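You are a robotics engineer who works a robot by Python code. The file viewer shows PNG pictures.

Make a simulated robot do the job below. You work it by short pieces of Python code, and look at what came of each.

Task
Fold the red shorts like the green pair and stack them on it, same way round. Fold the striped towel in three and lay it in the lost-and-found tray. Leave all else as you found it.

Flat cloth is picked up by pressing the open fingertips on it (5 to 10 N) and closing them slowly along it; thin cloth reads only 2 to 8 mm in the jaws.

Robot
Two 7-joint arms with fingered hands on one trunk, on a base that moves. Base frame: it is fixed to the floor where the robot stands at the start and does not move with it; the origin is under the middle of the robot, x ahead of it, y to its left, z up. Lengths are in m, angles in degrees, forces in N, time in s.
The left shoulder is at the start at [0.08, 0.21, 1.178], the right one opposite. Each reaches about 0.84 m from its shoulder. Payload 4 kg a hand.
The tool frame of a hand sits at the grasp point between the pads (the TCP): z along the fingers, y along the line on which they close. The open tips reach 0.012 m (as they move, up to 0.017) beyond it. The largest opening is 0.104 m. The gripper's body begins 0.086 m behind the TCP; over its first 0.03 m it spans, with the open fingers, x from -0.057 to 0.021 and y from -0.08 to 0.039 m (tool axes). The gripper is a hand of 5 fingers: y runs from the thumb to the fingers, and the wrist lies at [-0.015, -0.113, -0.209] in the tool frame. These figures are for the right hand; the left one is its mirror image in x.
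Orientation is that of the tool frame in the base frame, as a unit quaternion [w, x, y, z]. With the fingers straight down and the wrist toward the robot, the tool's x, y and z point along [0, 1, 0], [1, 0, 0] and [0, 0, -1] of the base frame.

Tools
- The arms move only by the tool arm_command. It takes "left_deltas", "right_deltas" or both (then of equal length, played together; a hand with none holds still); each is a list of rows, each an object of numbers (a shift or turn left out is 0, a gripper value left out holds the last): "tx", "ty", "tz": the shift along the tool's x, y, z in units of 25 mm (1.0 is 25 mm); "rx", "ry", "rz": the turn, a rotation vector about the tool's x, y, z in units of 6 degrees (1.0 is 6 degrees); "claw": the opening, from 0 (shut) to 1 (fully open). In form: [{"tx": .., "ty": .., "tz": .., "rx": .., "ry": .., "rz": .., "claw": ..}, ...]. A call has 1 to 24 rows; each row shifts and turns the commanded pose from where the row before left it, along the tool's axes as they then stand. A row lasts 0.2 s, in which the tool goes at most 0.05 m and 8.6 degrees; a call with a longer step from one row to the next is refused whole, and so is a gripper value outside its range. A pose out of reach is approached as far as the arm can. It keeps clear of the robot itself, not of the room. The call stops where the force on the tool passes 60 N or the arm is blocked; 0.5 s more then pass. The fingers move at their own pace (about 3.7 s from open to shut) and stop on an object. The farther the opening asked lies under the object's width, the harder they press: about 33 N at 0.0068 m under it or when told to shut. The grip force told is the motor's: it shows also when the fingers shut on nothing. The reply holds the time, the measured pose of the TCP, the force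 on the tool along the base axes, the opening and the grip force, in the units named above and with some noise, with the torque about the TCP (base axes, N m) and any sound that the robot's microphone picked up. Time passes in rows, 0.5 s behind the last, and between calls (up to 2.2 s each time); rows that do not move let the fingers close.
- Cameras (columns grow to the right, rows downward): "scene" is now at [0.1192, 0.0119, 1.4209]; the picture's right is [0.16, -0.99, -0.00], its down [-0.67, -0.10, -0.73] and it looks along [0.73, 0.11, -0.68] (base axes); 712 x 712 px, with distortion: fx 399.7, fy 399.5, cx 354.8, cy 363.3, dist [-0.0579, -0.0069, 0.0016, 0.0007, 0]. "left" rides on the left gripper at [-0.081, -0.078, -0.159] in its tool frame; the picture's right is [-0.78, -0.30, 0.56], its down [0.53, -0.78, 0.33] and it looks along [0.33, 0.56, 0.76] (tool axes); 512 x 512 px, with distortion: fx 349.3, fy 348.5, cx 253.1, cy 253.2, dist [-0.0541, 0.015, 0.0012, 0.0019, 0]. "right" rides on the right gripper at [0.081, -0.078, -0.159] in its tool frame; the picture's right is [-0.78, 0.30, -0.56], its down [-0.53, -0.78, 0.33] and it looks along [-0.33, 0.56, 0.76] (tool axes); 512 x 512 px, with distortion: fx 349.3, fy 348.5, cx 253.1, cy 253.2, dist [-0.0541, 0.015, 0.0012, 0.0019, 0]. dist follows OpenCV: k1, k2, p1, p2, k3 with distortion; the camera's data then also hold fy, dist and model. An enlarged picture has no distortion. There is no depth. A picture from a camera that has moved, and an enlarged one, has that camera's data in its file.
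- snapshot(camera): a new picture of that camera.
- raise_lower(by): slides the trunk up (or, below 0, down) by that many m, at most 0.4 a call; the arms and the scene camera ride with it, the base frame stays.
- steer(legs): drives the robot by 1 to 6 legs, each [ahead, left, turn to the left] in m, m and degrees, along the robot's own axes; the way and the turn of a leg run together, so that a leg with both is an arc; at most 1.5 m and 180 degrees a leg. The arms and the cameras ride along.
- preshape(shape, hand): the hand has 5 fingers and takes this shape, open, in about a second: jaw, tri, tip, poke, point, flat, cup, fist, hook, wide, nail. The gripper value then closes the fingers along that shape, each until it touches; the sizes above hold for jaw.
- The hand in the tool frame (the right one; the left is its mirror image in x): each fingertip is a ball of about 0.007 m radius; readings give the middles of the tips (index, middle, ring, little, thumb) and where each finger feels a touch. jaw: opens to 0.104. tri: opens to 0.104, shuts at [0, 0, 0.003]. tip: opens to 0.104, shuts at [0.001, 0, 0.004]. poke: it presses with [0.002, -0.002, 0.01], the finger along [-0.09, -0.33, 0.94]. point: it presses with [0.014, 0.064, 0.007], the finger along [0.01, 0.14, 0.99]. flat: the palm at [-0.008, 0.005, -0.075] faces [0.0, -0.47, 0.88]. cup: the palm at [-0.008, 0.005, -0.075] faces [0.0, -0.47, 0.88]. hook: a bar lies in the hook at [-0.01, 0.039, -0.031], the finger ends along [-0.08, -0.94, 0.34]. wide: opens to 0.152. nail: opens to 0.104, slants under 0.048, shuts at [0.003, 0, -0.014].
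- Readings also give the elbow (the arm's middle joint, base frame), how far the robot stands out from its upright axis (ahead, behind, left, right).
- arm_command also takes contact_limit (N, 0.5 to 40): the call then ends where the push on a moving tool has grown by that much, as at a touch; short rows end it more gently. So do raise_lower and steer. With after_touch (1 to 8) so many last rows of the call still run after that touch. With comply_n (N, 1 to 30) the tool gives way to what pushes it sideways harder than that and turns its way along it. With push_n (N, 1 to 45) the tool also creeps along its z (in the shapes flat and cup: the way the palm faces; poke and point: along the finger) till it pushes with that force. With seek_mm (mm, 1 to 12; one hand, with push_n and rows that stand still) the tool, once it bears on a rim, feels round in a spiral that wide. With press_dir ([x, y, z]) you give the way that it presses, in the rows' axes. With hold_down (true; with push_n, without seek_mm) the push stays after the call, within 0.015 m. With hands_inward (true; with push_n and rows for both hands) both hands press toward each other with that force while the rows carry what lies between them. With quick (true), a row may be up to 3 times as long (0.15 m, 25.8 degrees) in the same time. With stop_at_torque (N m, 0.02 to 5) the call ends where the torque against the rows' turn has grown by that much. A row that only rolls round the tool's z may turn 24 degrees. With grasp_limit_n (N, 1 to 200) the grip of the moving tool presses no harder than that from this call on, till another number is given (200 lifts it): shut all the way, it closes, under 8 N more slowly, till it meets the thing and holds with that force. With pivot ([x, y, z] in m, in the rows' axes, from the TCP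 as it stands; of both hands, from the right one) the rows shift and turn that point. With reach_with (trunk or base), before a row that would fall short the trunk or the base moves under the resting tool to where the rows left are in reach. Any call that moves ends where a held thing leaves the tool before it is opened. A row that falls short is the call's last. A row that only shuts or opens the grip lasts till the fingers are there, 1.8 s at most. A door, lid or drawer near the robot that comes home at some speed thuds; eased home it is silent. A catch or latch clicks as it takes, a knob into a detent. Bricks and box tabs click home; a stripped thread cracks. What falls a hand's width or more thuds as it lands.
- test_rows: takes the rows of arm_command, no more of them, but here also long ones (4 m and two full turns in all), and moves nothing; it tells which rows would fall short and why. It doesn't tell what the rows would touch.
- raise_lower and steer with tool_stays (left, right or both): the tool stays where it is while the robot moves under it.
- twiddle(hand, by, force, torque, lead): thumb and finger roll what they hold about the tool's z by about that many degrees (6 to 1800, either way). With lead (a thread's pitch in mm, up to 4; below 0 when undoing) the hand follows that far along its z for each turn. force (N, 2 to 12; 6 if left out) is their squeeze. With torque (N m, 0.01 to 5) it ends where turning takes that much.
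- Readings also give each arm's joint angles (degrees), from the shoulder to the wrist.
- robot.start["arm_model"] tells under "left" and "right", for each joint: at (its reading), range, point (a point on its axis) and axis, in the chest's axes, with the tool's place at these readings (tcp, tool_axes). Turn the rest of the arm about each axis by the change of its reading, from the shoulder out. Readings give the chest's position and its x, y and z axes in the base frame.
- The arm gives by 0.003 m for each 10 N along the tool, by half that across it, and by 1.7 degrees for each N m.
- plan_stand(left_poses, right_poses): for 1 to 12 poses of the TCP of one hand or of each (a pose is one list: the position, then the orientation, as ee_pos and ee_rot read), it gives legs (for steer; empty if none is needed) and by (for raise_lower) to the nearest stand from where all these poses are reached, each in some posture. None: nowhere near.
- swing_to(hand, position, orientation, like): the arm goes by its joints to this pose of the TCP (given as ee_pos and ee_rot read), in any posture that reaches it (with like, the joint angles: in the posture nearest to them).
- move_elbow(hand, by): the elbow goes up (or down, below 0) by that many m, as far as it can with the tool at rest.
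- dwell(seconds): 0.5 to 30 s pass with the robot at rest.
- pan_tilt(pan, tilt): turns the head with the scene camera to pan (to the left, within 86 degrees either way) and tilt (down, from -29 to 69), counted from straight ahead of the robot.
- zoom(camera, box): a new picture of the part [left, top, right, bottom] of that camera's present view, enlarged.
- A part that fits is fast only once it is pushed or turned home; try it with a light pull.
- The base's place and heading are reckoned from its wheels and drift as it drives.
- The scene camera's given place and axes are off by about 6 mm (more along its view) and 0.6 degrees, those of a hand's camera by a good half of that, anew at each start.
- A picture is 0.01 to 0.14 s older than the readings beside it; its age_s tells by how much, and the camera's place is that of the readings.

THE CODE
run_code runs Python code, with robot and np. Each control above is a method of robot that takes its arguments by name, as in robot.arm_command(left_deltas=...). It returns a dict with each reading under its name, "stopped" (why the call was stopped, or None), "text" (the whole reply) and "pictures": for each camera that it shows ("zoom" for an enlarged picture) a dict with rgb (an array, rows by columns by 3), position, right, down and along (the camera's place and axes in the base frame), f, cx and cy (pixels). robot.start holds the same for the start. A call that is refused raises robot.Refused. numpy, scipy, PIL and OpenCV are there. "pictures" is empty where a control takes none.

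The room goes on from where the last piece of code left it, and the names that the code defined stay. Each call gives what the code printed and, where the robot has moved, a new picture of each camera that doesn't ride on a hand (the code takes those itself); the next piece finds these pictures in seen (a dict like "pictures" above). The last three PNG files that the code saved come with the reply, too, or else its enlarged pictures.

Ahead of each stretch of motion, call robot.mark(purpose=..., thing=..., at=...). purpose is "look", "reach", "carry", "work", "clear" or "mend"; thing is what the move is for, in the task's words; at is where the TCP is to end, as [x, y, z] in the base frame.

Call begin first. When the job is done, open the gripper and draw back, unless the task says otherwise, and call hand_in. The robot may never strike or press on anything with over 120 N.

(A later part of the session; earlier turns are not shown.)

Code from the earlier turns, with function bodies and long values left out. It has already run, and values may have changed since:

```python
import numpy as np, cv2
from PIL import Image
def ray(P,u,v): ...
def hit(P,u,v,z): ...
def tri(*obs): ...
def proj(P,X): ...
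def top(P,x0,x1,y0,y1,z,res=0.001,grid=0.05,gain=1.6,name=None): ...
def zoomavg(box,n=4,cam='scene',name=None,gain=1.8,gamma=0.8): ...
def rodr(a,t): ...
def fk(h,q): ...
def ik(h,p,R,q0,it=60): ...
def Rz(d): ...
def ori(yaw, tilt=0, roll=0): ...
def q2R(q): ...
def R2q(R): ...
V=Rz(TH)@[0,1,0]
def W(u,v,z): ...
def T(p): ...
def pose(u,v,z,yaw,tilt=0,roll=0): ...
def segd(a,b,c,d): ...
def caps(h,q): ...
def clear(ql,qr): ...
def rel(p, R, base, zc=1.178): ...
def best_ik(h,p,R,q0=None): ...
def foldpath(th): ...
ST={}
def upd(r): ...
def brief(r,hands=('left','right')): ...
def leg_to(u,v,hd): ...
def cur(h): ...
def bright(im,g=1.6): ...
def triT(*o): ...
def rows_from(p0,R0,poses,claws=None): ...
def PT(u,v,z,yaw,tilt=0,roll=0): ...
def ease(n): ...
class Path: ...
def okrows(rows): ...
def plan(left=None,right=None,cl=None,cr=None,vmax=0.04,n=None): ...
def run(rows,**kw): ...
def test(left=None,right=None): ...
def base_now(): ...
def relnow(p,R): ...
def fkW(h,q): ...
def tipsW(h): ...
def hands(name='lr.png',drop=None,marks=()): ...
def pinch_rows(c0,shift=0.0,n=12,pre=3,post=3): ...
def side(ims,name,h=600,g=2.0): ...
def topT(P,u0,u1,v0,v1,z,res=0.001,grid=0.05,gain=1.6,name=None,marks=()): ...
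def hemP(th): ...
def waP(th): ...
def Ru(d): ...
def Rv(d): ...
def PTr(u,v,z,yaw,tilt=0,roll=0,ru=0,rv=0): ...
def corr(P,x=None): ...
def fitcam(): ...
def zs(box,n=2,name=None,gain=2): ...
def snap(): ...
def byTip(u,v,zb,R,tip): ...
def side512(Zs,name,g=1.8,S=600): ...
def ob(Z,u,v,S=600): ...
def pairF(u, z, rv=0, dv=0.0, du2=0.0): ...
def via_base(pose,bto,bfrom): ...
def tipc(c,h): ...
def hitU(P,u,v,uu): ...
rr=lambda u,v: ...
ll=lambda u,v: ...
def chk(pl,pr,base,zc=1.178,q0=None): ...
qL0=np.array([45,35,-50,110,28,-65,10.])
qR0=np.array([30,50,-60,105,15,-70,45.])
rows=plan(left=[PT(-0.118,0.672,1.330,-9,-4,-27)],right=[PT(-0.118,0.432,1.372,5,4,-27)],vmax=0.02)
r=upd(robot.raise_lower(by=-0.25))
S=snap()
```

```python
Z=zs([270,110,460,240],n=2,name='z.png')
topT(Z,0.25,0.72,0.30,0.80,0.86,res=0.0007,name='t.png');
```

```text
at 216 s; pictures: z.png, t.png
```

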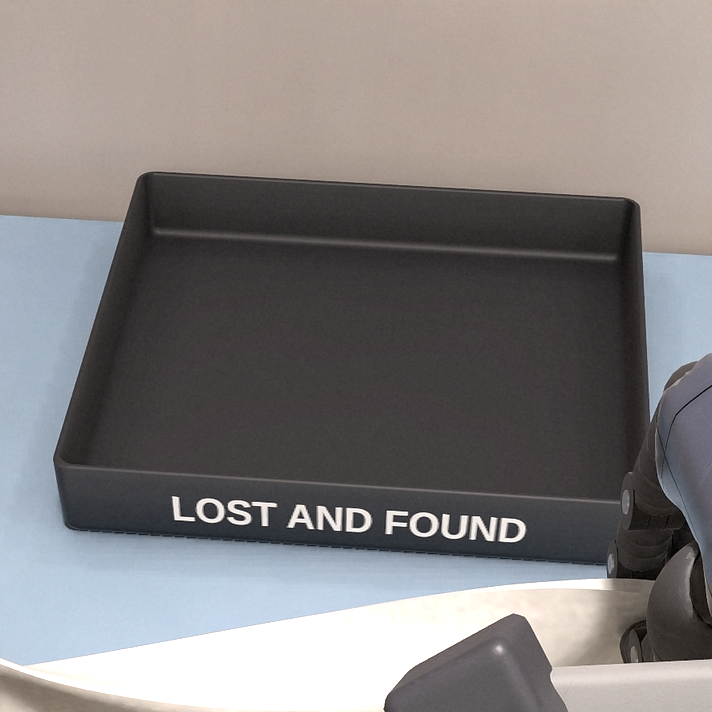

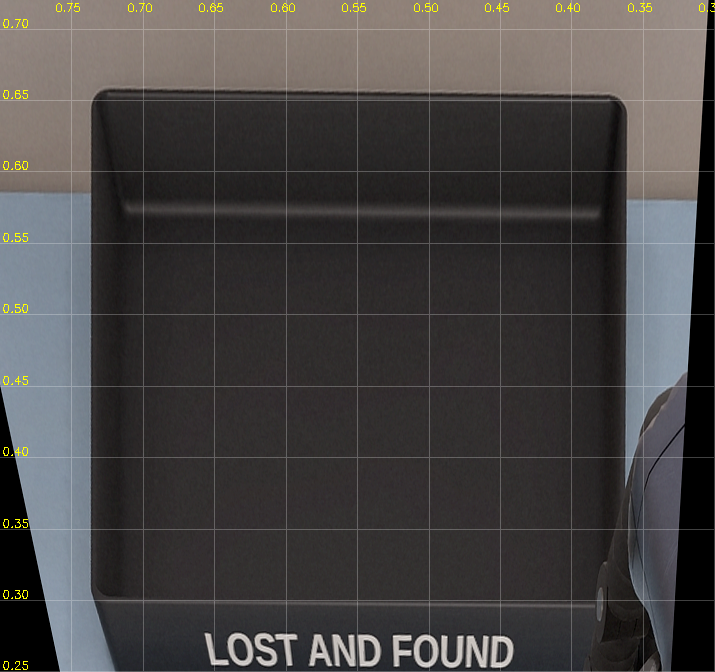

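```python
robot.mark(purpose="carry",thing="striped towel",at=list(map(float,W(0.285,0.432,0.96))))
r=upd(robot.steer(legs=[leg_to(-0.44,0.4935,-0.4)]));brief(r);print(base_now())
pl,_=cur('left');pr,_=cur('right');vl=T(pl)[1];vr=T(pr)[1]
Lp=[PT(0.15,0.673,1.035,-11,-5,-22),PT(0.266,0.673,0.923,-11,-5,-18)]
Rp=[PT(0.165,0.431,1.075,5,5,-22),PT(0.285,0.431,0.96,5,5,-18)]
test(Lp,Rp)
```

```text
t 218.6 stopped: None base [0.2117, 0.3832, -5.4] chest z 1.1975
  left T [0.0256, 0.6722, 1.0799] F [-2.0, -1.9, -2.1] w 0.0084 g 14.8 q [49.0, 37.5, -45.6, 134.3, 29.8, -89.0, 19.6] elb [-0.26, 0.84, 0.95]
  right T [0.0253, 0.4326, 1.1215] F [0.4, 3.0, -0.5] w 0.0003 g 15.4 q [19.1, 59.1, -51.5, 128.9, 14.2, -107.2, 48.7] elb [-0.13, 0.19, 1.03]
(np.float64(-0.4368414369360411), np.float64(0.4944626770299804), -0.10000000000000053)
every row is in reach
left fingertips at the last pose, as now bent (base frame): [[0.939, 0.485, 0.924], [0.941, 0.503, 0.922], [0.942, 0.52, 0.923], [0.945, 0.536, 0.933], [0.924, 0.494, 0.922]]
right fingertips at the last pose, as now bent (base frame): [[0.935, 0.259, 0.958], [0.933, 0.243, 0.957], [0.927, 0.226, 0.958], [0.925, 0.211, 0.968], [0.921, 0.254, 0.956]]
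at 219 s; pictures: scene
```

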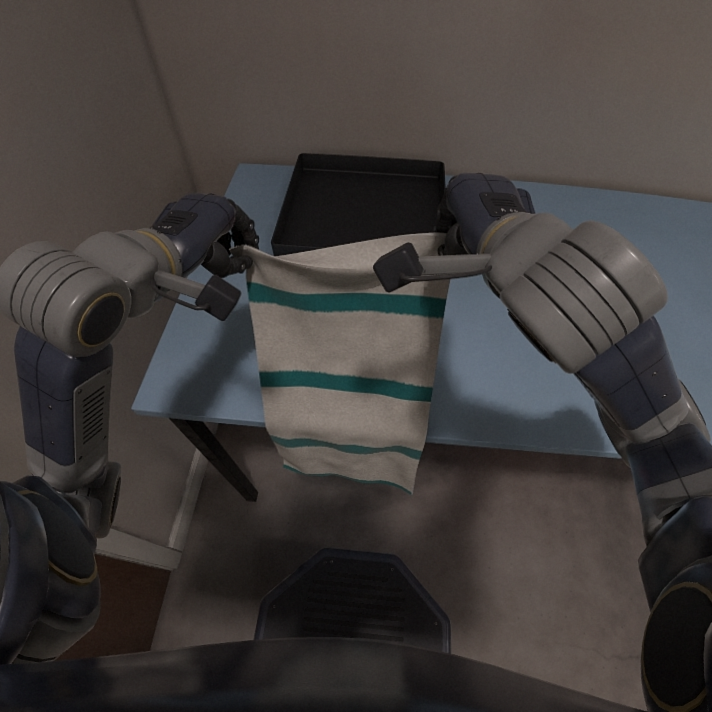

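```python
rows=plan(left=Lp,right=Rp,vmax=0.02)
r=run(rows);brief(r)
S=snap();Image.fromarray(bright(S['rgb'])).resize((1068,1068)).save('s.png')
topT(S,-0.2,0.35,0.3,0.8,0.802,res=0.0007,name='t.png');
```

```text
t 225.2 stopped: None base [0.2116, 0.3832, -5.4] chest z 1.1974
  left T [0.2658, 0.6727, 0.9226] F [-0.3, -1.3, -0.5] w 0.0073 g 15.0 q [28.8, 49.6, -45.8, 68.6, 35.5, -49.4, 4.4] elb [-0.17, 0.82, 0.99]
  right T [0.2856, 0.4311, 0.9589] F [-0.7, 3.3, 2.9] w 0.0003 g 14.5 q [12.3, 58.6, -49.7, 63.6, 19.3, -54.3, 33.0] elb [-0.12, 0.22, 1.03]
  > left joints allow a turn about the tool's z of: [80.0, -120.0]
  > right joints allow a turn about the tool's z of: [80.0, -80.0]
at 225 s; pictures: scene, s.png, t.png
```

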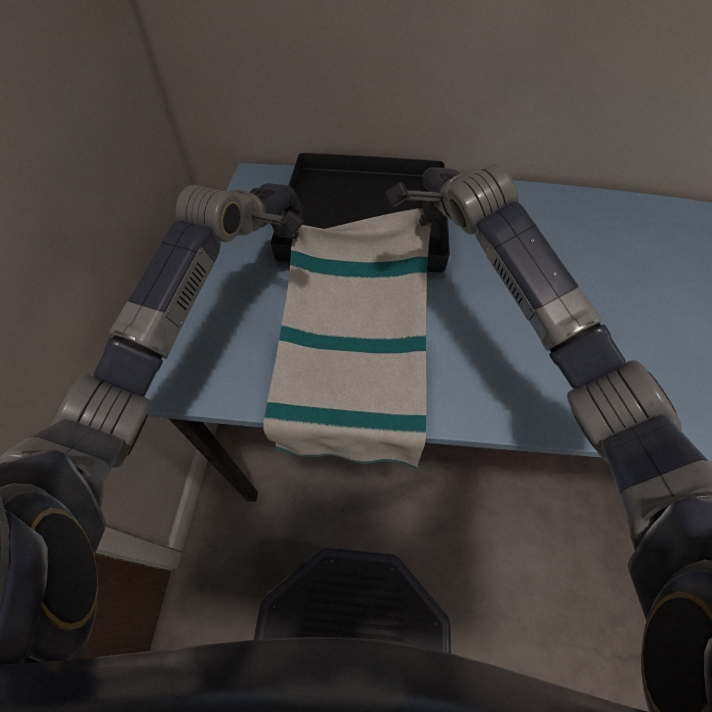

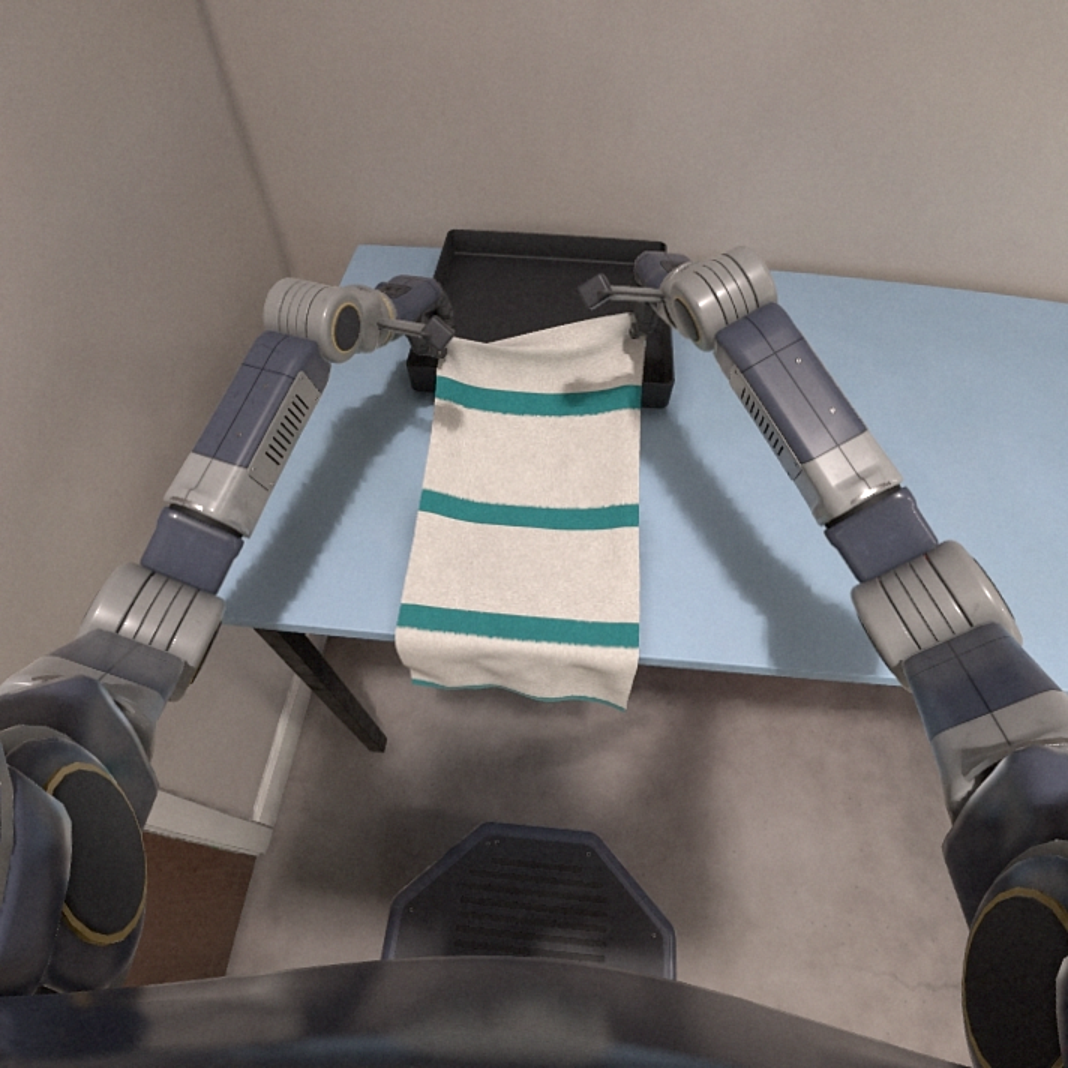

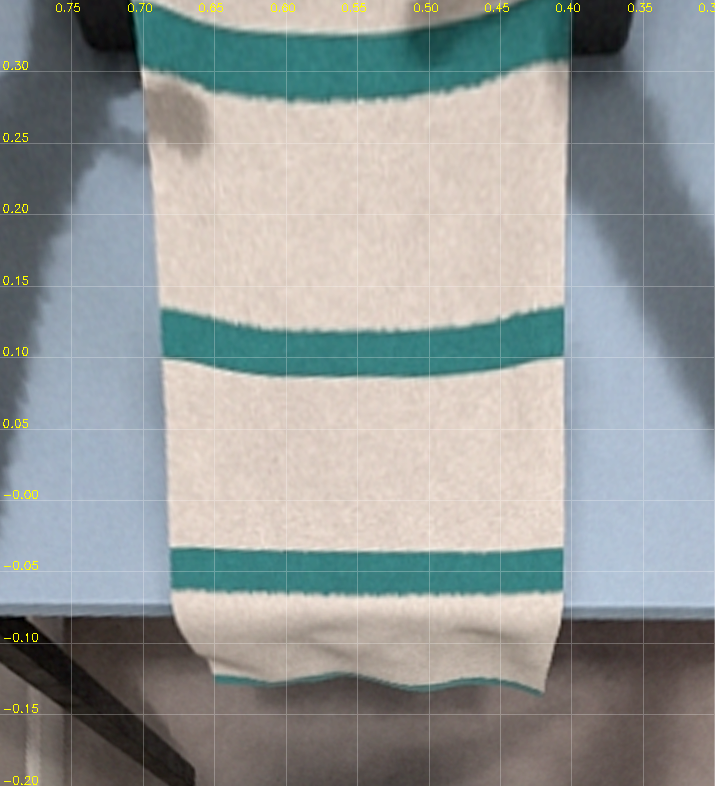

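```python
Lp=[PT(0.313,0.673,0.932,-11,-5,-22)];Rp=[PT(0.335,0.431,0.962,5,5,-22)]
robot.mark(purpose="carry",thing="striped towel",at=list(map(float,Rp[0][0])))
r=run(plan(left=Lp,right=Rp,vmax=0.012));brief(r)
S=snap();print(T(S['position']))
topT(S,-0.2,0.35,0.3,0.8,0.803,res=0.0007,name='t.png');
L3,R3=hands()
```

```text
t 227.2 stopped: None base [0.2116, 0.3832, -5.4] chest z 1.1982
  left T [0.3129, 0.6738, 0.9314] F [-3.8, -2.1, -1.6] w 0.0073 g 14.4 q [23.6, 55.1, -43.4, 56.3, 39.5, -41.5, 0.4] elb [-0.15, 0.81, 1.01]
  right T [0.335, 0.4315, 0.9629] F [-1.7, 3.5, 1.7] w 0.0003 g 14.4 q [8.1, 63.6, -49.3, 49.8, 20.6, -43.5, 32.1] elb [-0.1, 0.23, 1.05]
  > left joints allow a turn about the tool's z of: [60.0, -100.0]
  > right joints allow a turn about the tool's z of: [70.0, -60.0]
[-0.33340518  0.50200156  1.42541675]
at 228 s; pictures: scene, t.png, lr.png
```

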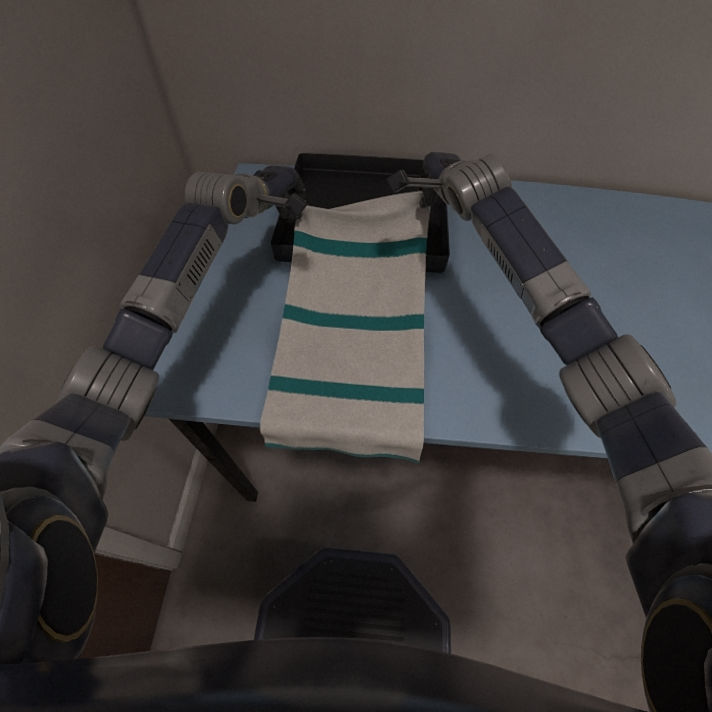

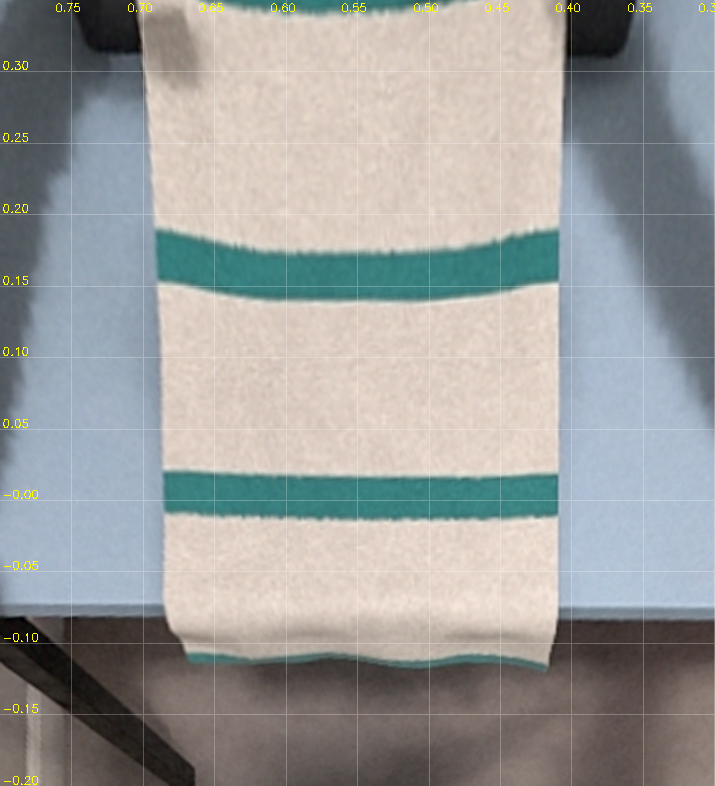

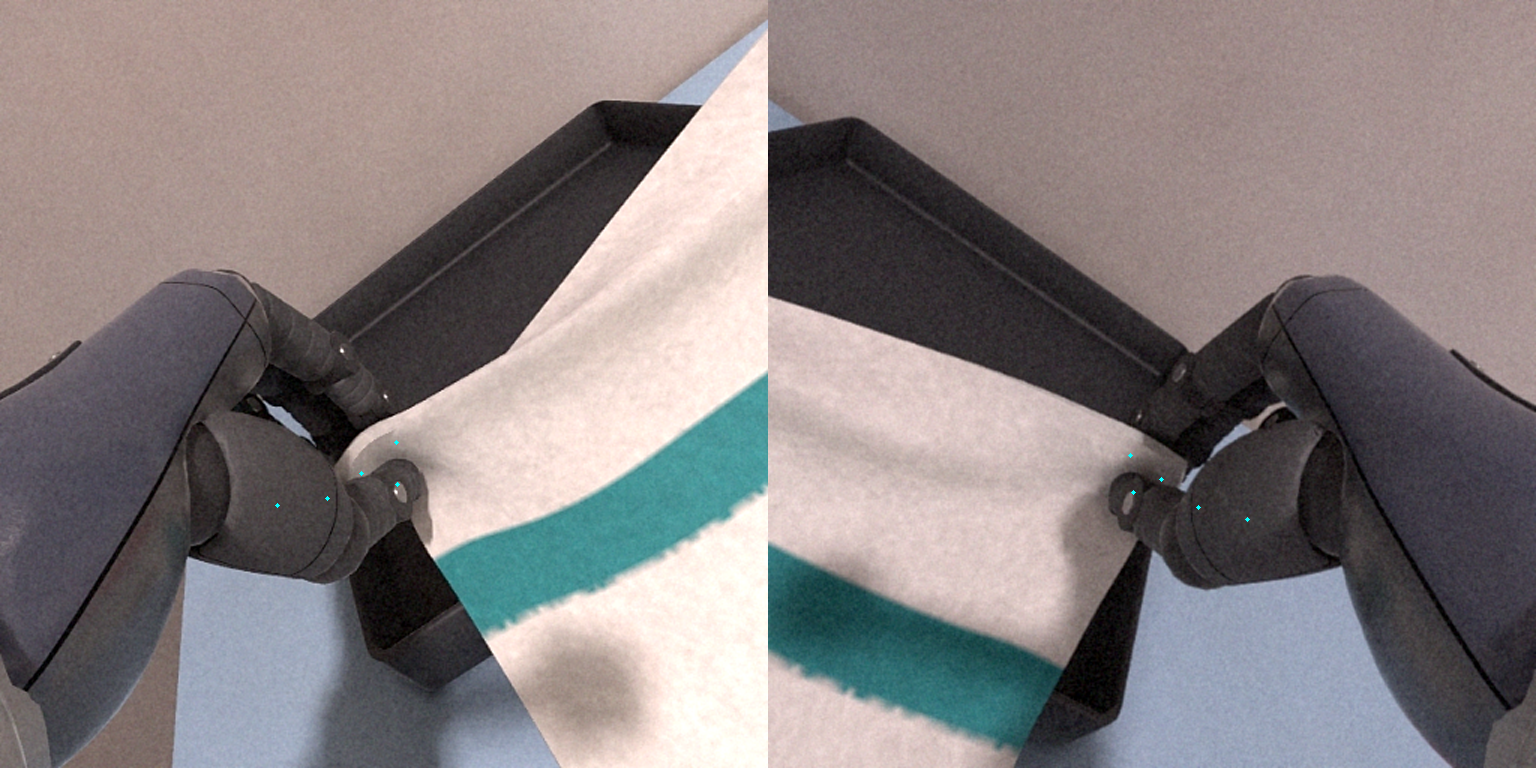

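```python
Z1=zs([270,165,450,345],n=2,name='z1.png')
Z2=zs([250,290,440,480],n=2,name='z2.png')
```

```text
at 229 s; pictures: z1.png, z2.png
```

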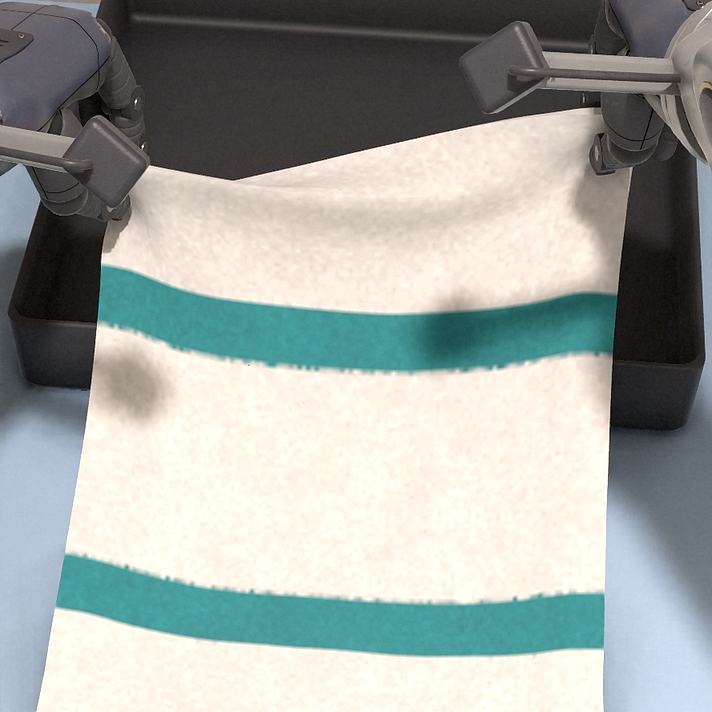

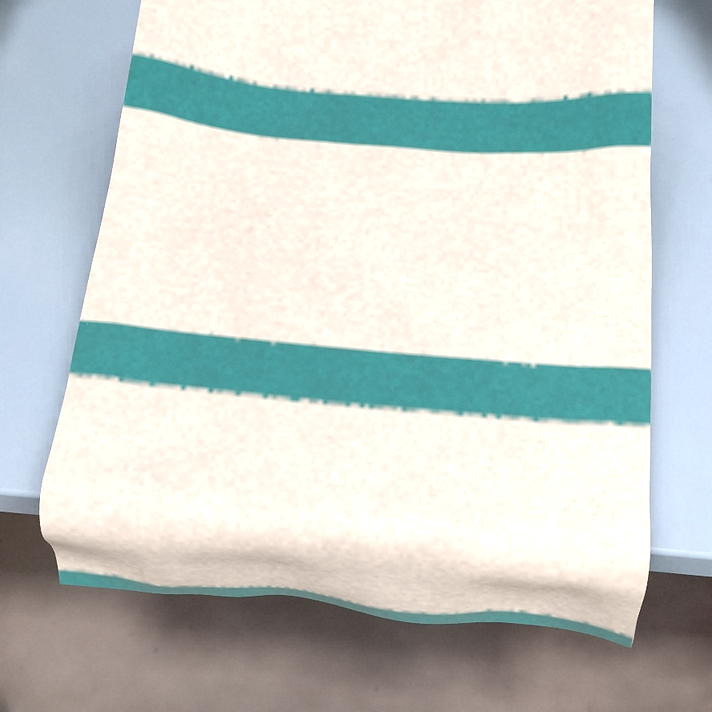

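```python
def hp(P,x,y,off=0):return (P,(x-off-0.25)/1.5,(y-0.25)/1.5)
a=[triT((Z1,616,296),hp(R3,1062,668,768)),triT((Z1,612,353),hp(R3,1017,750,768)),
   triT((Z1,101,266),hp(L3,438,558)),triT((Z1,97,322),hp(L3,487,635))]
for x in a:print(x)
def hitV(P,x,y,vv):
    o,d=ray(P,x,y);t=(vv-T(o)[1])/(d@V);return T(o+d*t)
for p in [(651,369),(650,424),(79,321),(70,374)]:print(T(hit(Z2,*p,0.803)).round(4))
print(hitV(Z2,59,584,0.682).round(4),hitV(Z2,633,647,0.409).round(4))
print(hitV(Z2,133,55,0.685).round(4),hitV(Z2,652,92,0.411).round(4))
print(T(hit(Z2,20,497,0.80)).round(4),T(hit(Z2,680,552,0.80)).round(4))
```

```text
([0.2877, 0.4186, 0.9103], [0.0009, 0.0009])
([0.2646, 0.4188, 0.8942], [0.0015, 0.0015])
([0.2897, 0.6752, 0.9077], [0.0005, 0.0005])
([0.2636, 0.6744, 0.8945], [0.0004, 0.0004])
[0.0179 0.4084 0.803 ]
[-0.0114  0.4089  0.803 ]
[0.0191 0.6854 0.803 ]
[-0.0101  0.6837  0.803 ]
[-0.0934  0.682   0.7463] [-0.1003  0.409   0.7491]
[0.1739 0.685  0.8203] [0.1687 0.411  0.8265]
[-0.0732  0.6941  0.8   ] [-0.0725  0.3953  0.8   ]
at 229 s; pictures: none, as the robot has not moved
```

```python
GLo=(-11,-5);GRo=(5,5)
L1=[PT(0.338,0.673,0.932,*GLo,-24)];R1=[PT(0.360,0.431,0.962,*GRo,-24)]
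Rf=[PT(0.262,0.431,0.955,*GRo,-25),PT(0.205,0.431,0.938,*GRo,-29),PT(0.16,0.431,0.905,*GRo,-33),PT(0.122,0.431,0.860,*GRo,-37),PT(0.101,0.431,0.830,*GRo,-40)]
Lf=[PT(0.260,0.673,0.920,*GLo,-25),PT(0.216,0.673,0.907,*GLo,-29),PT(0.181,0.673,0.882,*GLo,-33),PT(0.152,0.673,0.850,*GLo,-37),PT(0.137,0.673,0.830,*GLo,-40)]
test(L1+Lf,R1+Rf)
q=(np.array(ST['left_joint angles']),np.array(ST['right_joint angles']))
for a,b in zip(L1+Lf,R1+Rf):q=chk(a,b,base_now(),1.198,q)
```

```text
every row is in reach
left fingertips at the last pose, as now bent (base frame): [[0.81, 0.497, 0.836], [0.812, 0.515, 0.833], [0.814, 0.531, 0.832], [0.813, 0.549, 0.841], [0.796, 0.505, 0.828]]
right fingertips at the last pose, as now bent (base frame): [[0.751, 0.276, 0.831], [0.75, 0.26, 0.829], [0.745, 0.242, 0.828], [0.738, 0.227, 0.837], [0.739, 0.271, 0.823]]
 L [20.0, 58.0, -43.0, 47.0, 44.0, -35.0, -5.0] 0.0  R [5.0, 67.0, -49.0, 39.0, 22.0, -36.0, 30.0] 0.0 clear [0.104 0.233]
 L [31.0, 44.0, -46.0, 72.0, 33.0, -42.0, 2.0] 0.0  R [17.0, 51.0, -53.0, 73.0, 9.0, -50.0, 38.0] 0.0 clear [0.103 0.205]
 L [38.0, 32.0, -48.0, 84.0, 30.0, -39.0, -1.0] 0.0  R [23.0, 38.0, -57.0, 88.0, -2.0, -50.0, 41.0] 0.0 clear [0.104 0.166]
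 L [47.0, 21.0, -52.0, 89.0, 31.0, -33.0, -11.0] 0.0  R [31.0, 23.0, -61.0, 95.0, -15.0, -43.0, 41.0] 0.0 clear [0.106 0.118]
 L [58.0, 10.0, -58.0, 90.0, 44.0, -26.0, -32.0] 0.0  R [41.0, 4.0, -64.0, 95.0, -27.0, -27.0, 36.0] 0.0 clear [0.107 0.042]
 L [66.0, 3.0, -60.0, 88.0, 61.0, -24.0, -57.0] 0.0  R [44.0, -8.0, -58.0, 93.0, -29.0, -13.0, 27.0] 0.0 clear [ 0.109 -0.016]
at 229 s; pictures: scene
```

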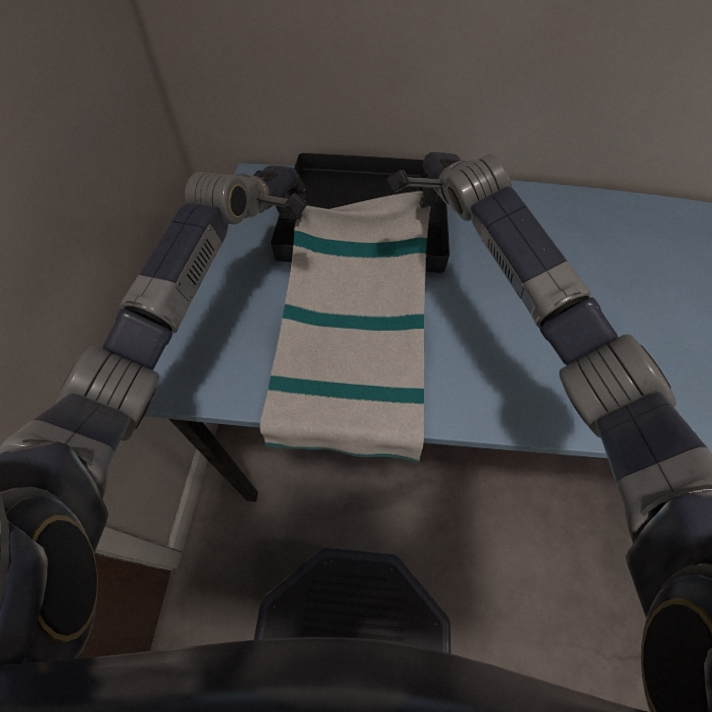

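```python
robot.mark(purpose="work",thing="striped towel",at=list(map(float,Rf[-1][0])))
ra=plan(left=L1,right=R1,vmax=0.01)
r=run(ra)
r=run(plan(left=Lf[:2],right=Rf[:2],vmax=0.016));brief(r)
S=snap()
topT(S,-0.2,0.40,0.3,0.8,0.803,res=0.0007,name='t.png');
L3,R3=hands()
```

```text
t 234.8 stopped: None base [0.2116, 0.3832, -5.4] chest z 1.1977
  left T [0.2155, 0.6731, 0.9078] F [-0.9, -2.3, 0.8] w 0.0076 g 15.2 q [38.1, 31.7, -46.8, 84.4, 30.1, -39.9, -2.0] elb [-0.25, 0.81, 0.94]
  right T [0.205, 0.4308, 0.9384] F [3.0, 1.6, 0.9] w 0.0003 g 14.7 q [22.8, 36.9, -54.9, 88.9, -2.0, -50.7, 39.4] elb [-0.21, 0.2, 0.95]
  > left joints allow a turn about the tool's z of: [170.0, -190.0]
  > right joints allow a turn about the tool's z of: [160.0, -190.0]
at 236 s; pictures: scene, t.png, lr.png
```

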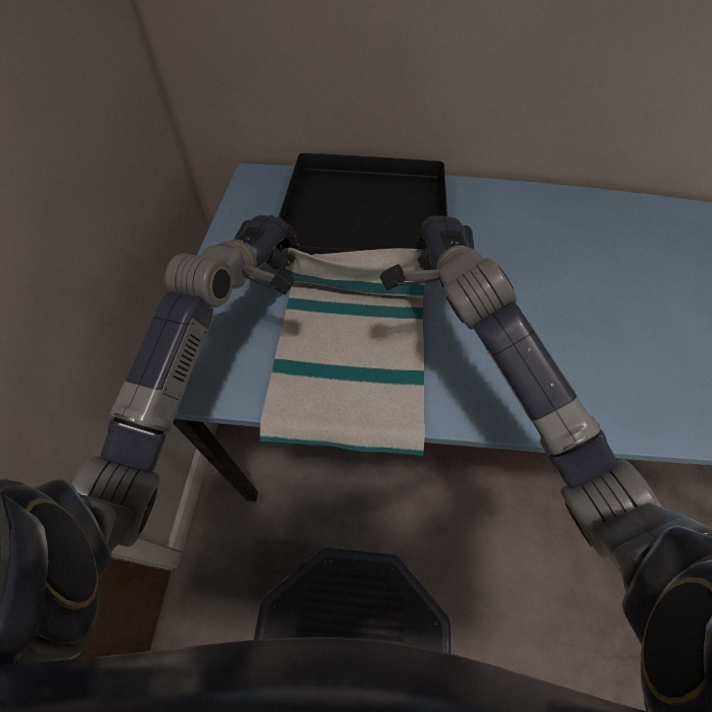

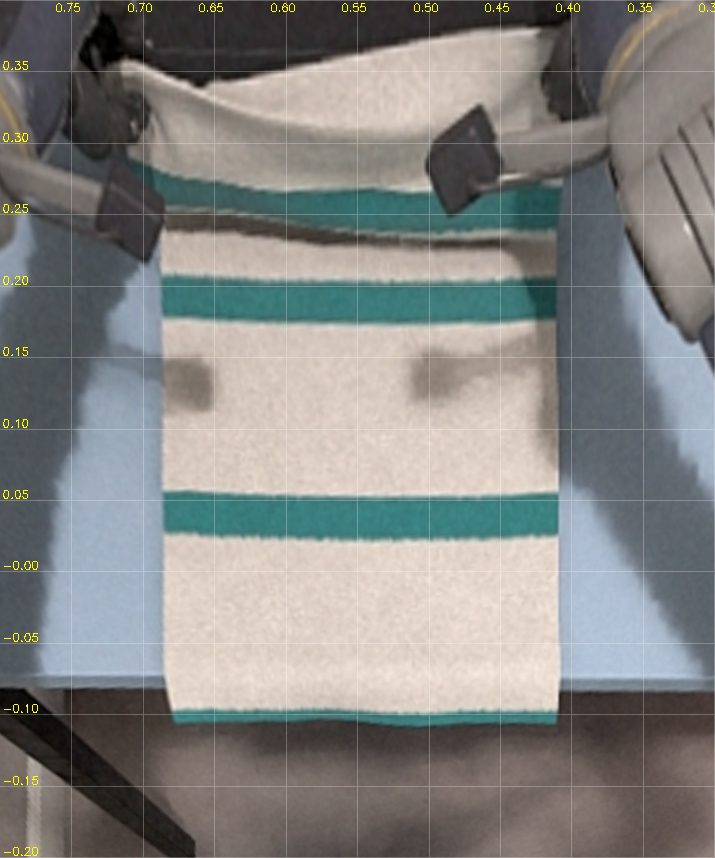

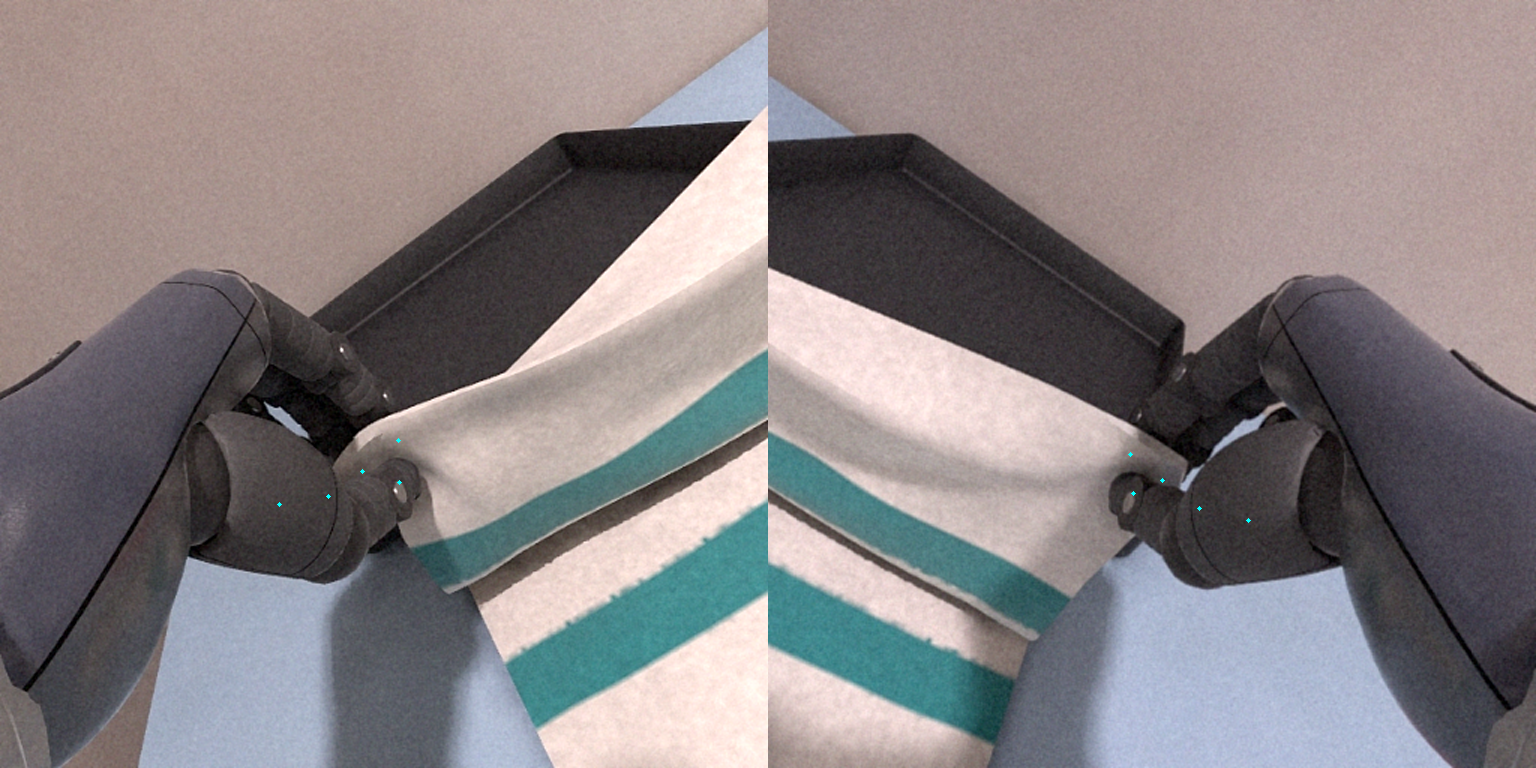

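```python
Rf2=[PT(0.165,0.430,0.906,*GRo,-33),PT(0.130,0.430,0.862,*GRo,-37),PT(0.111,0.430,0.831,*GRo,-40)]
Lf2=[PT(0.186,0.672,0.883,*GLo,-33),PT(0.160,0.672,0.851,*GLo,-37),PT(0.147,0.672,0.829,*GLo,-40)]
robot.mark(purpose="work",thing="striped towel",at=list(map(float,Rf2[-1][0])))
r=run(plan(left=Lf2,right=Rf2,vmax=0.014));brief(r)
S=snap()
Z=zs([240,240,460,470],n=2,name='z.png')
topT(Z,-0.15,0.35,0.33,0.77,0.808,res=0.0006,name='t.png');
L3,R3=hands()
```

```text
t 238.9 stopped: None base [0.2116, 0.3832, -5.4] chest z 1.1976
  left T [0.1475, 0.6722, 0.8289] F [-1.8, -3.8, -0.7] w 0.0076 g 15.1 q [64.7, 6.9, -62.7, 86.3, 59.4, -20.9, -51.5] elb [-0.36, 0.74, 0.9]
  right T [0.1116, 0.431, 0.8308] F [2.0, 1.3, 1.4] w 0.0003 g 14.9 q [40.1, -3.6, -57.2, 91.7, -33.9, -14.7, 35.7] elb [-0.39, 0.29, 0.9]
  > left joints allow a turn about the tool's z of: [290.0, 0.0]
  > right joints allow a turn about the tool's z of: [0.0, 0.0]
at 240 s; pictures: scene, z.png, t.png, lr.png
```

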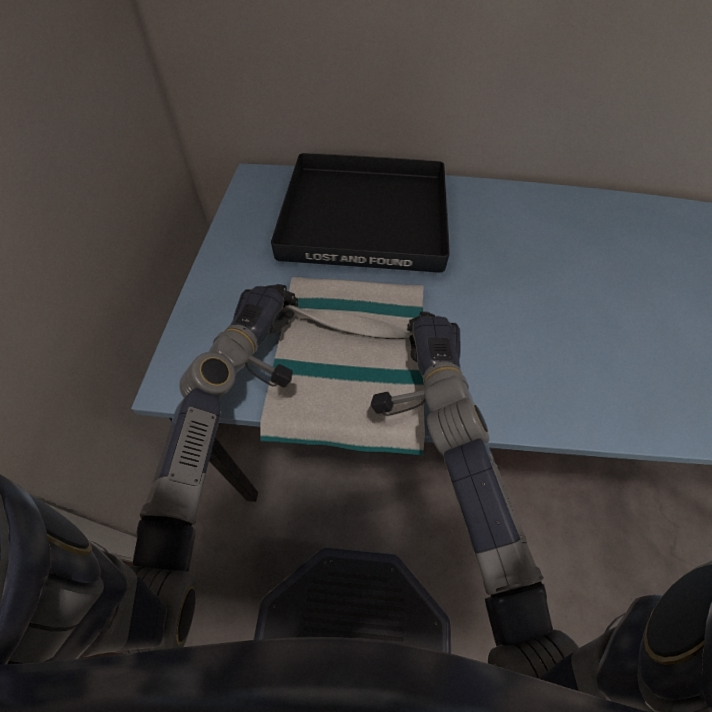

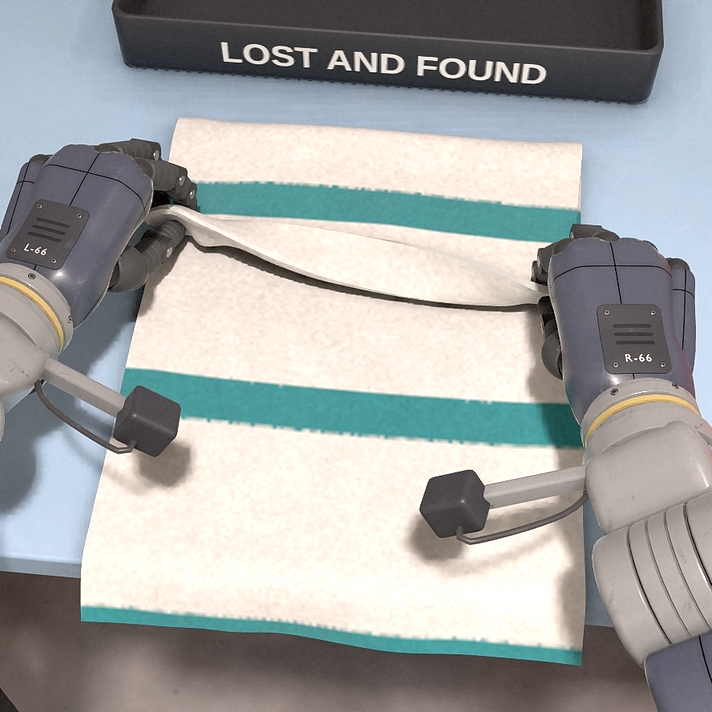

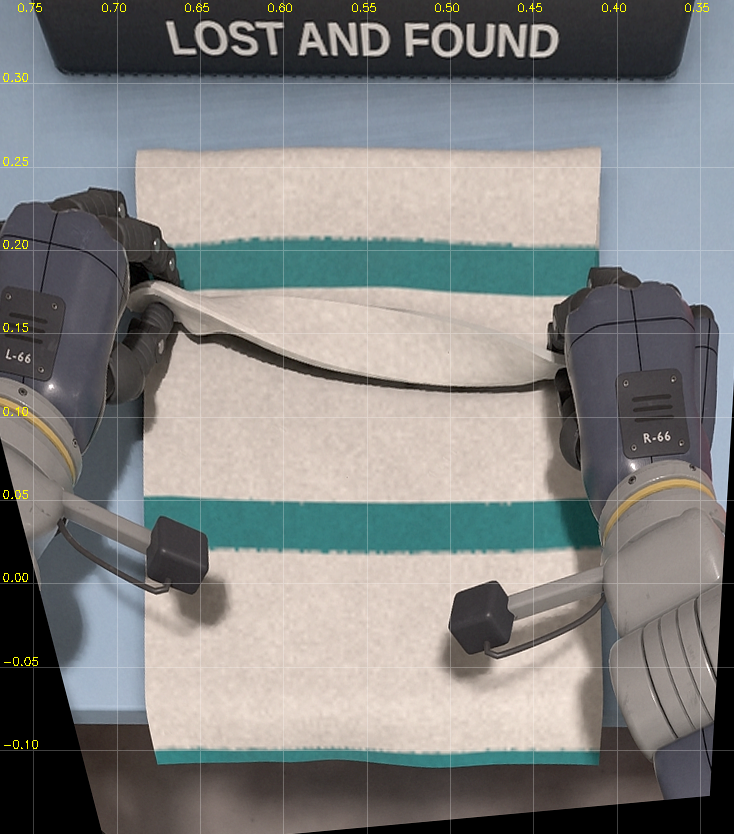

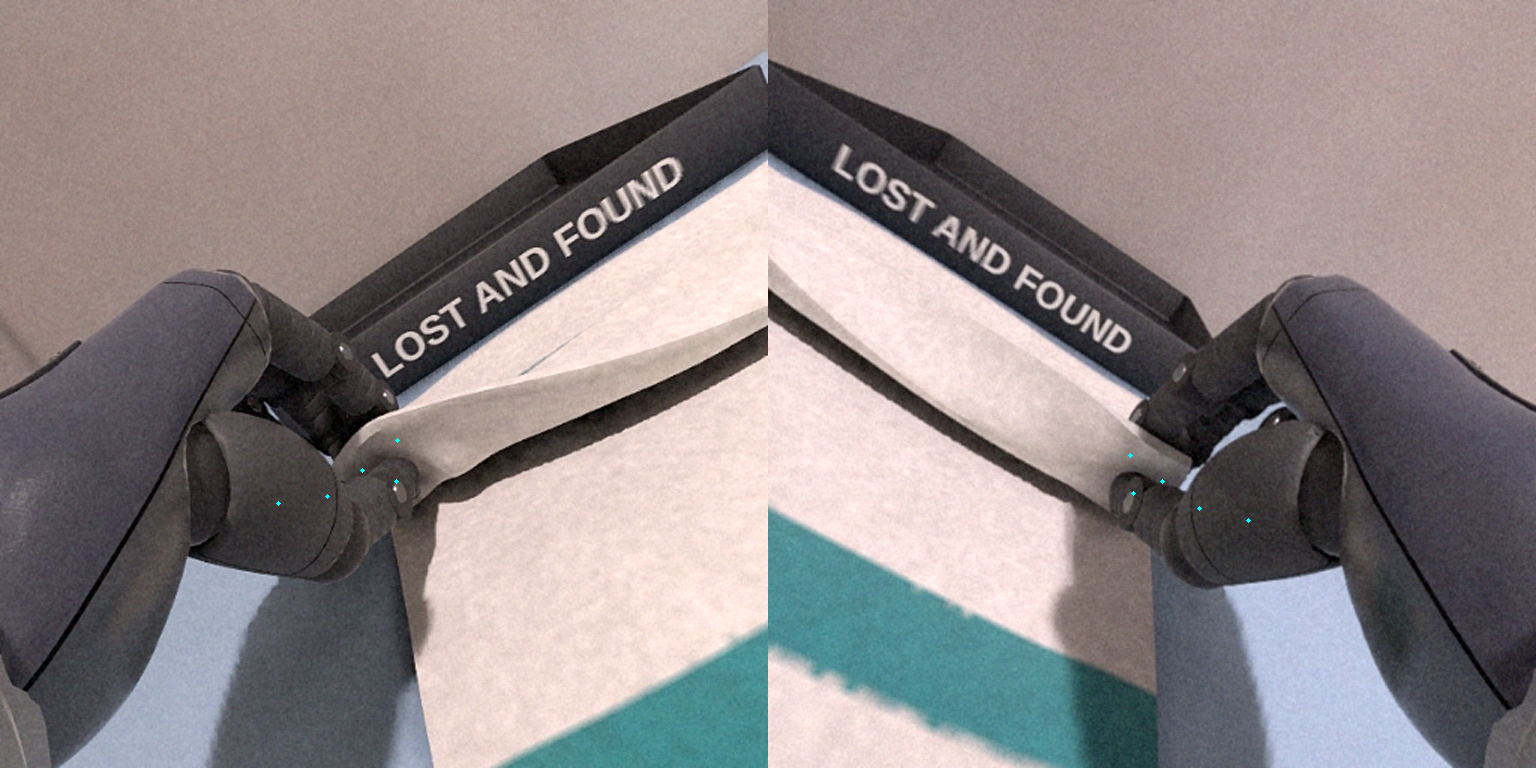

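```python
tp=PT(0.143,0.672,0.846,*GLo,-30)
robot.mark(purpose="clear",thing="striped towel",at=list(map(float,tp[0])))
rows=plan(left=[tp],cl=0.45,n=9)
r=run(rows);brief(r)
Z=zs([240,240,460,470],n=2,name='z.png',gain=1.6)
topT(Z,-0.0,0.30,0.36,0.76,0.808,res=0.0005,name='t.png',gain=1.3);
L3,R3=hands()
```

```text
t 242.5 stopped: None base [0.2116, 0.3832, -5.4] chest z 1.1976
  left T [0.1431, 0.6723, 0.8457] F [-1.3, -1.7, -1.4] w 0.0456 g 0.1 q [55.5, 11.8, -56.2, 92.4, 33.1, -34.0, -19.9] elb [-0.34, 0.76, 0.9]
  right T [0.1117, 0.4312, 0.8309] F [2.1, 1.3, 1.4] w 0.0003 g 15.1 q [40.1, -3.6, -57.2, 91.7, -33.9, -14.8, 35.6] elb [-0.39, 0.29, 0.9]
  > left joints allow a turn about the tool's z of: [200.0, -230.0]
at 243 s; pictures: scene, z.png, t.png, lr.png
```

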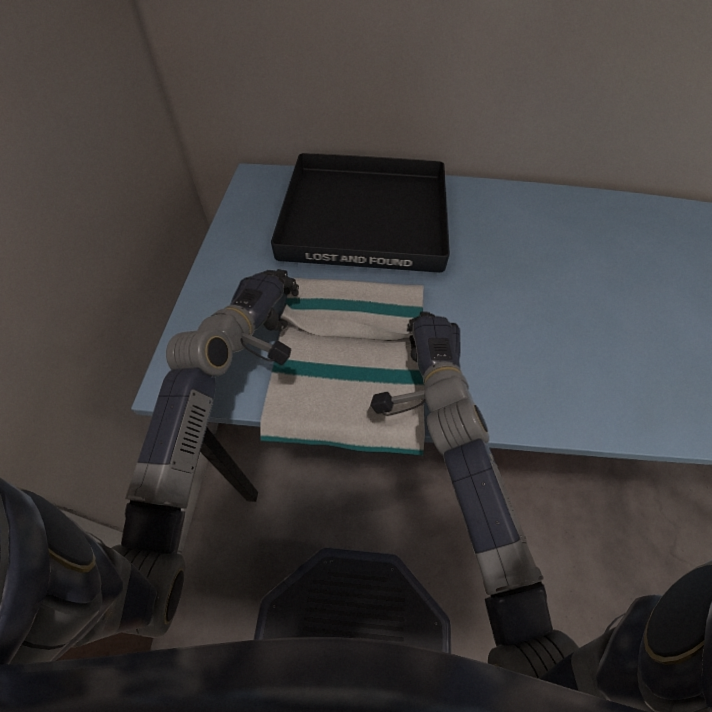

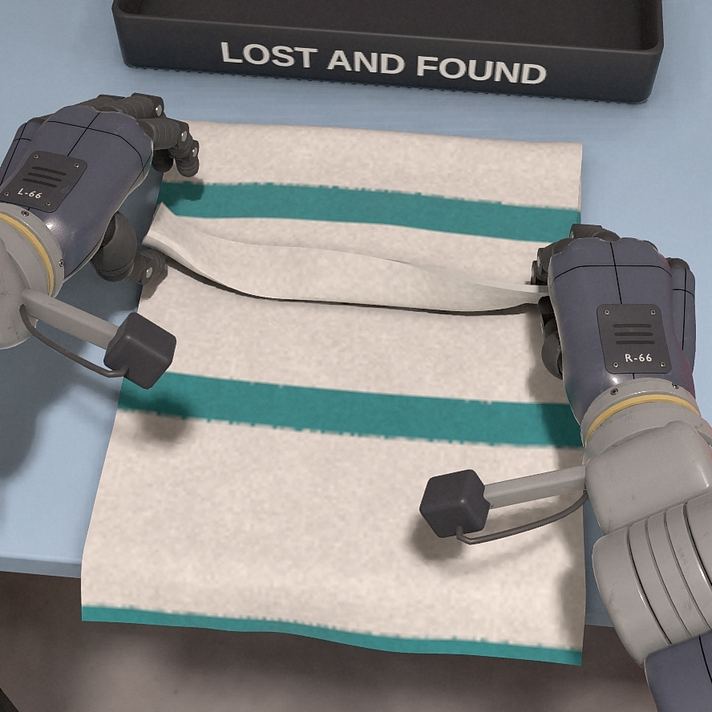

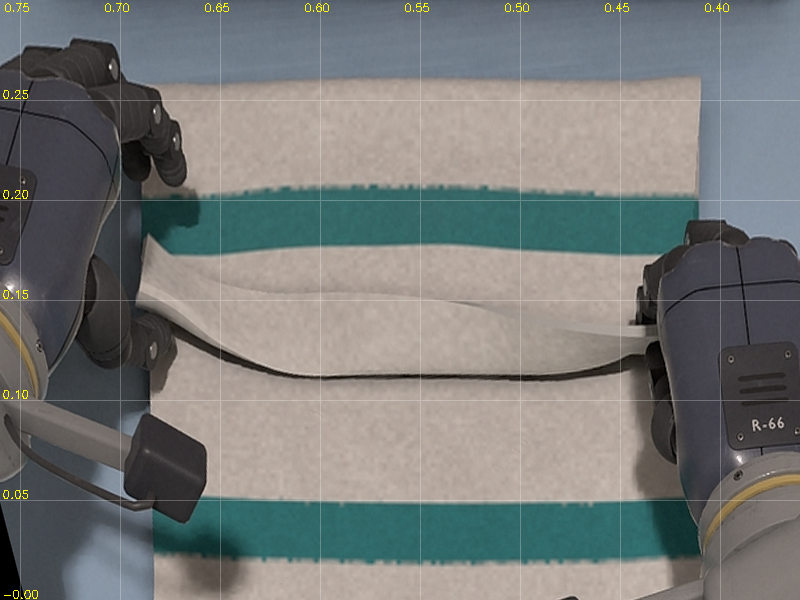

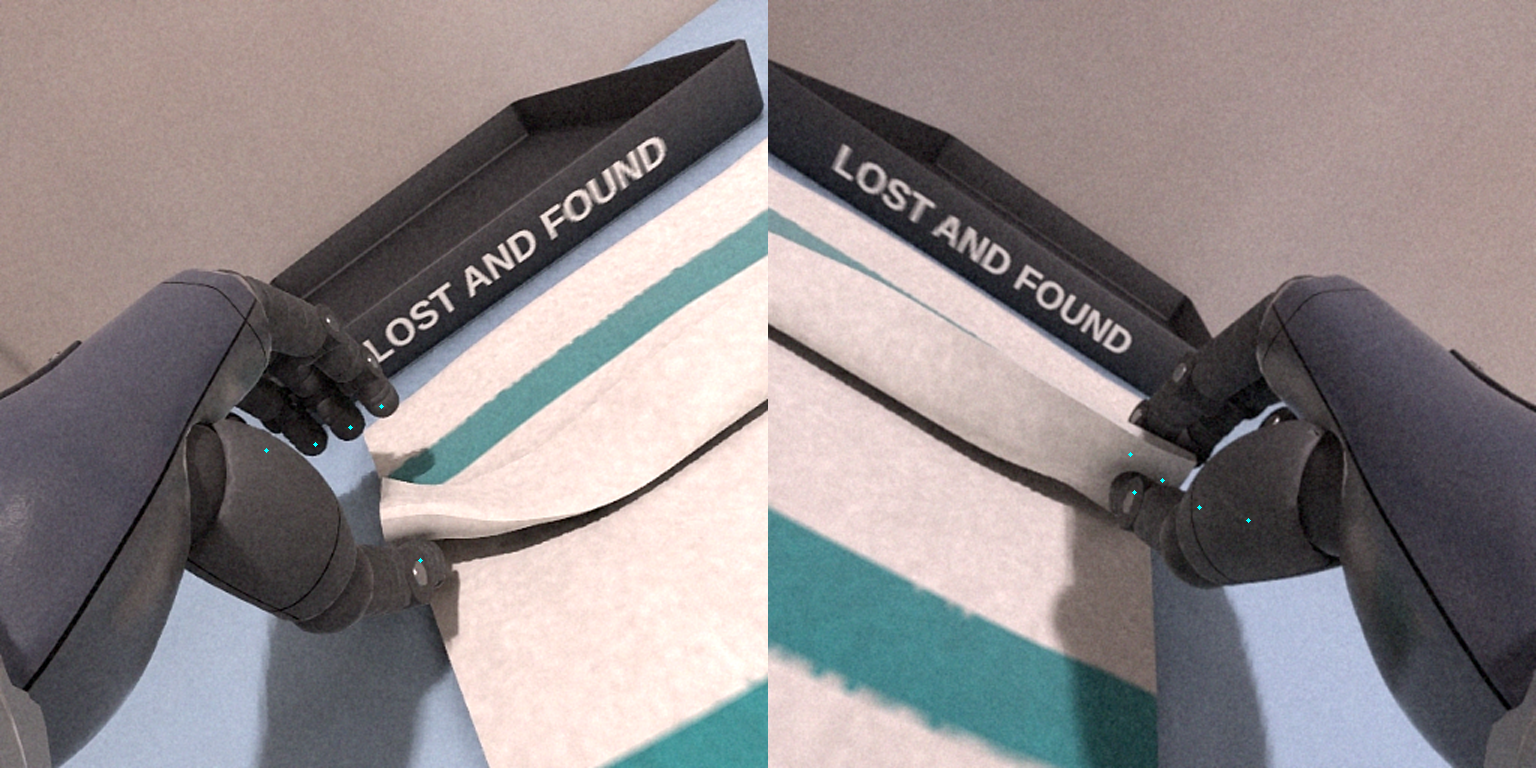

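```python
ZL=zoomavg([220,250,420,450],n=3,cam='left',name='zl.png',gain=1.0)
ZS=zs([265,285,345,365],n=3,name='z.png',gain=1.5)
ZR=zoomavg([0,130,260,390],n=3,cam='right',name='zr.png',gain=1.0)
```

```text
at 243 s; pictures: zl.png, z.png, zr.png
```

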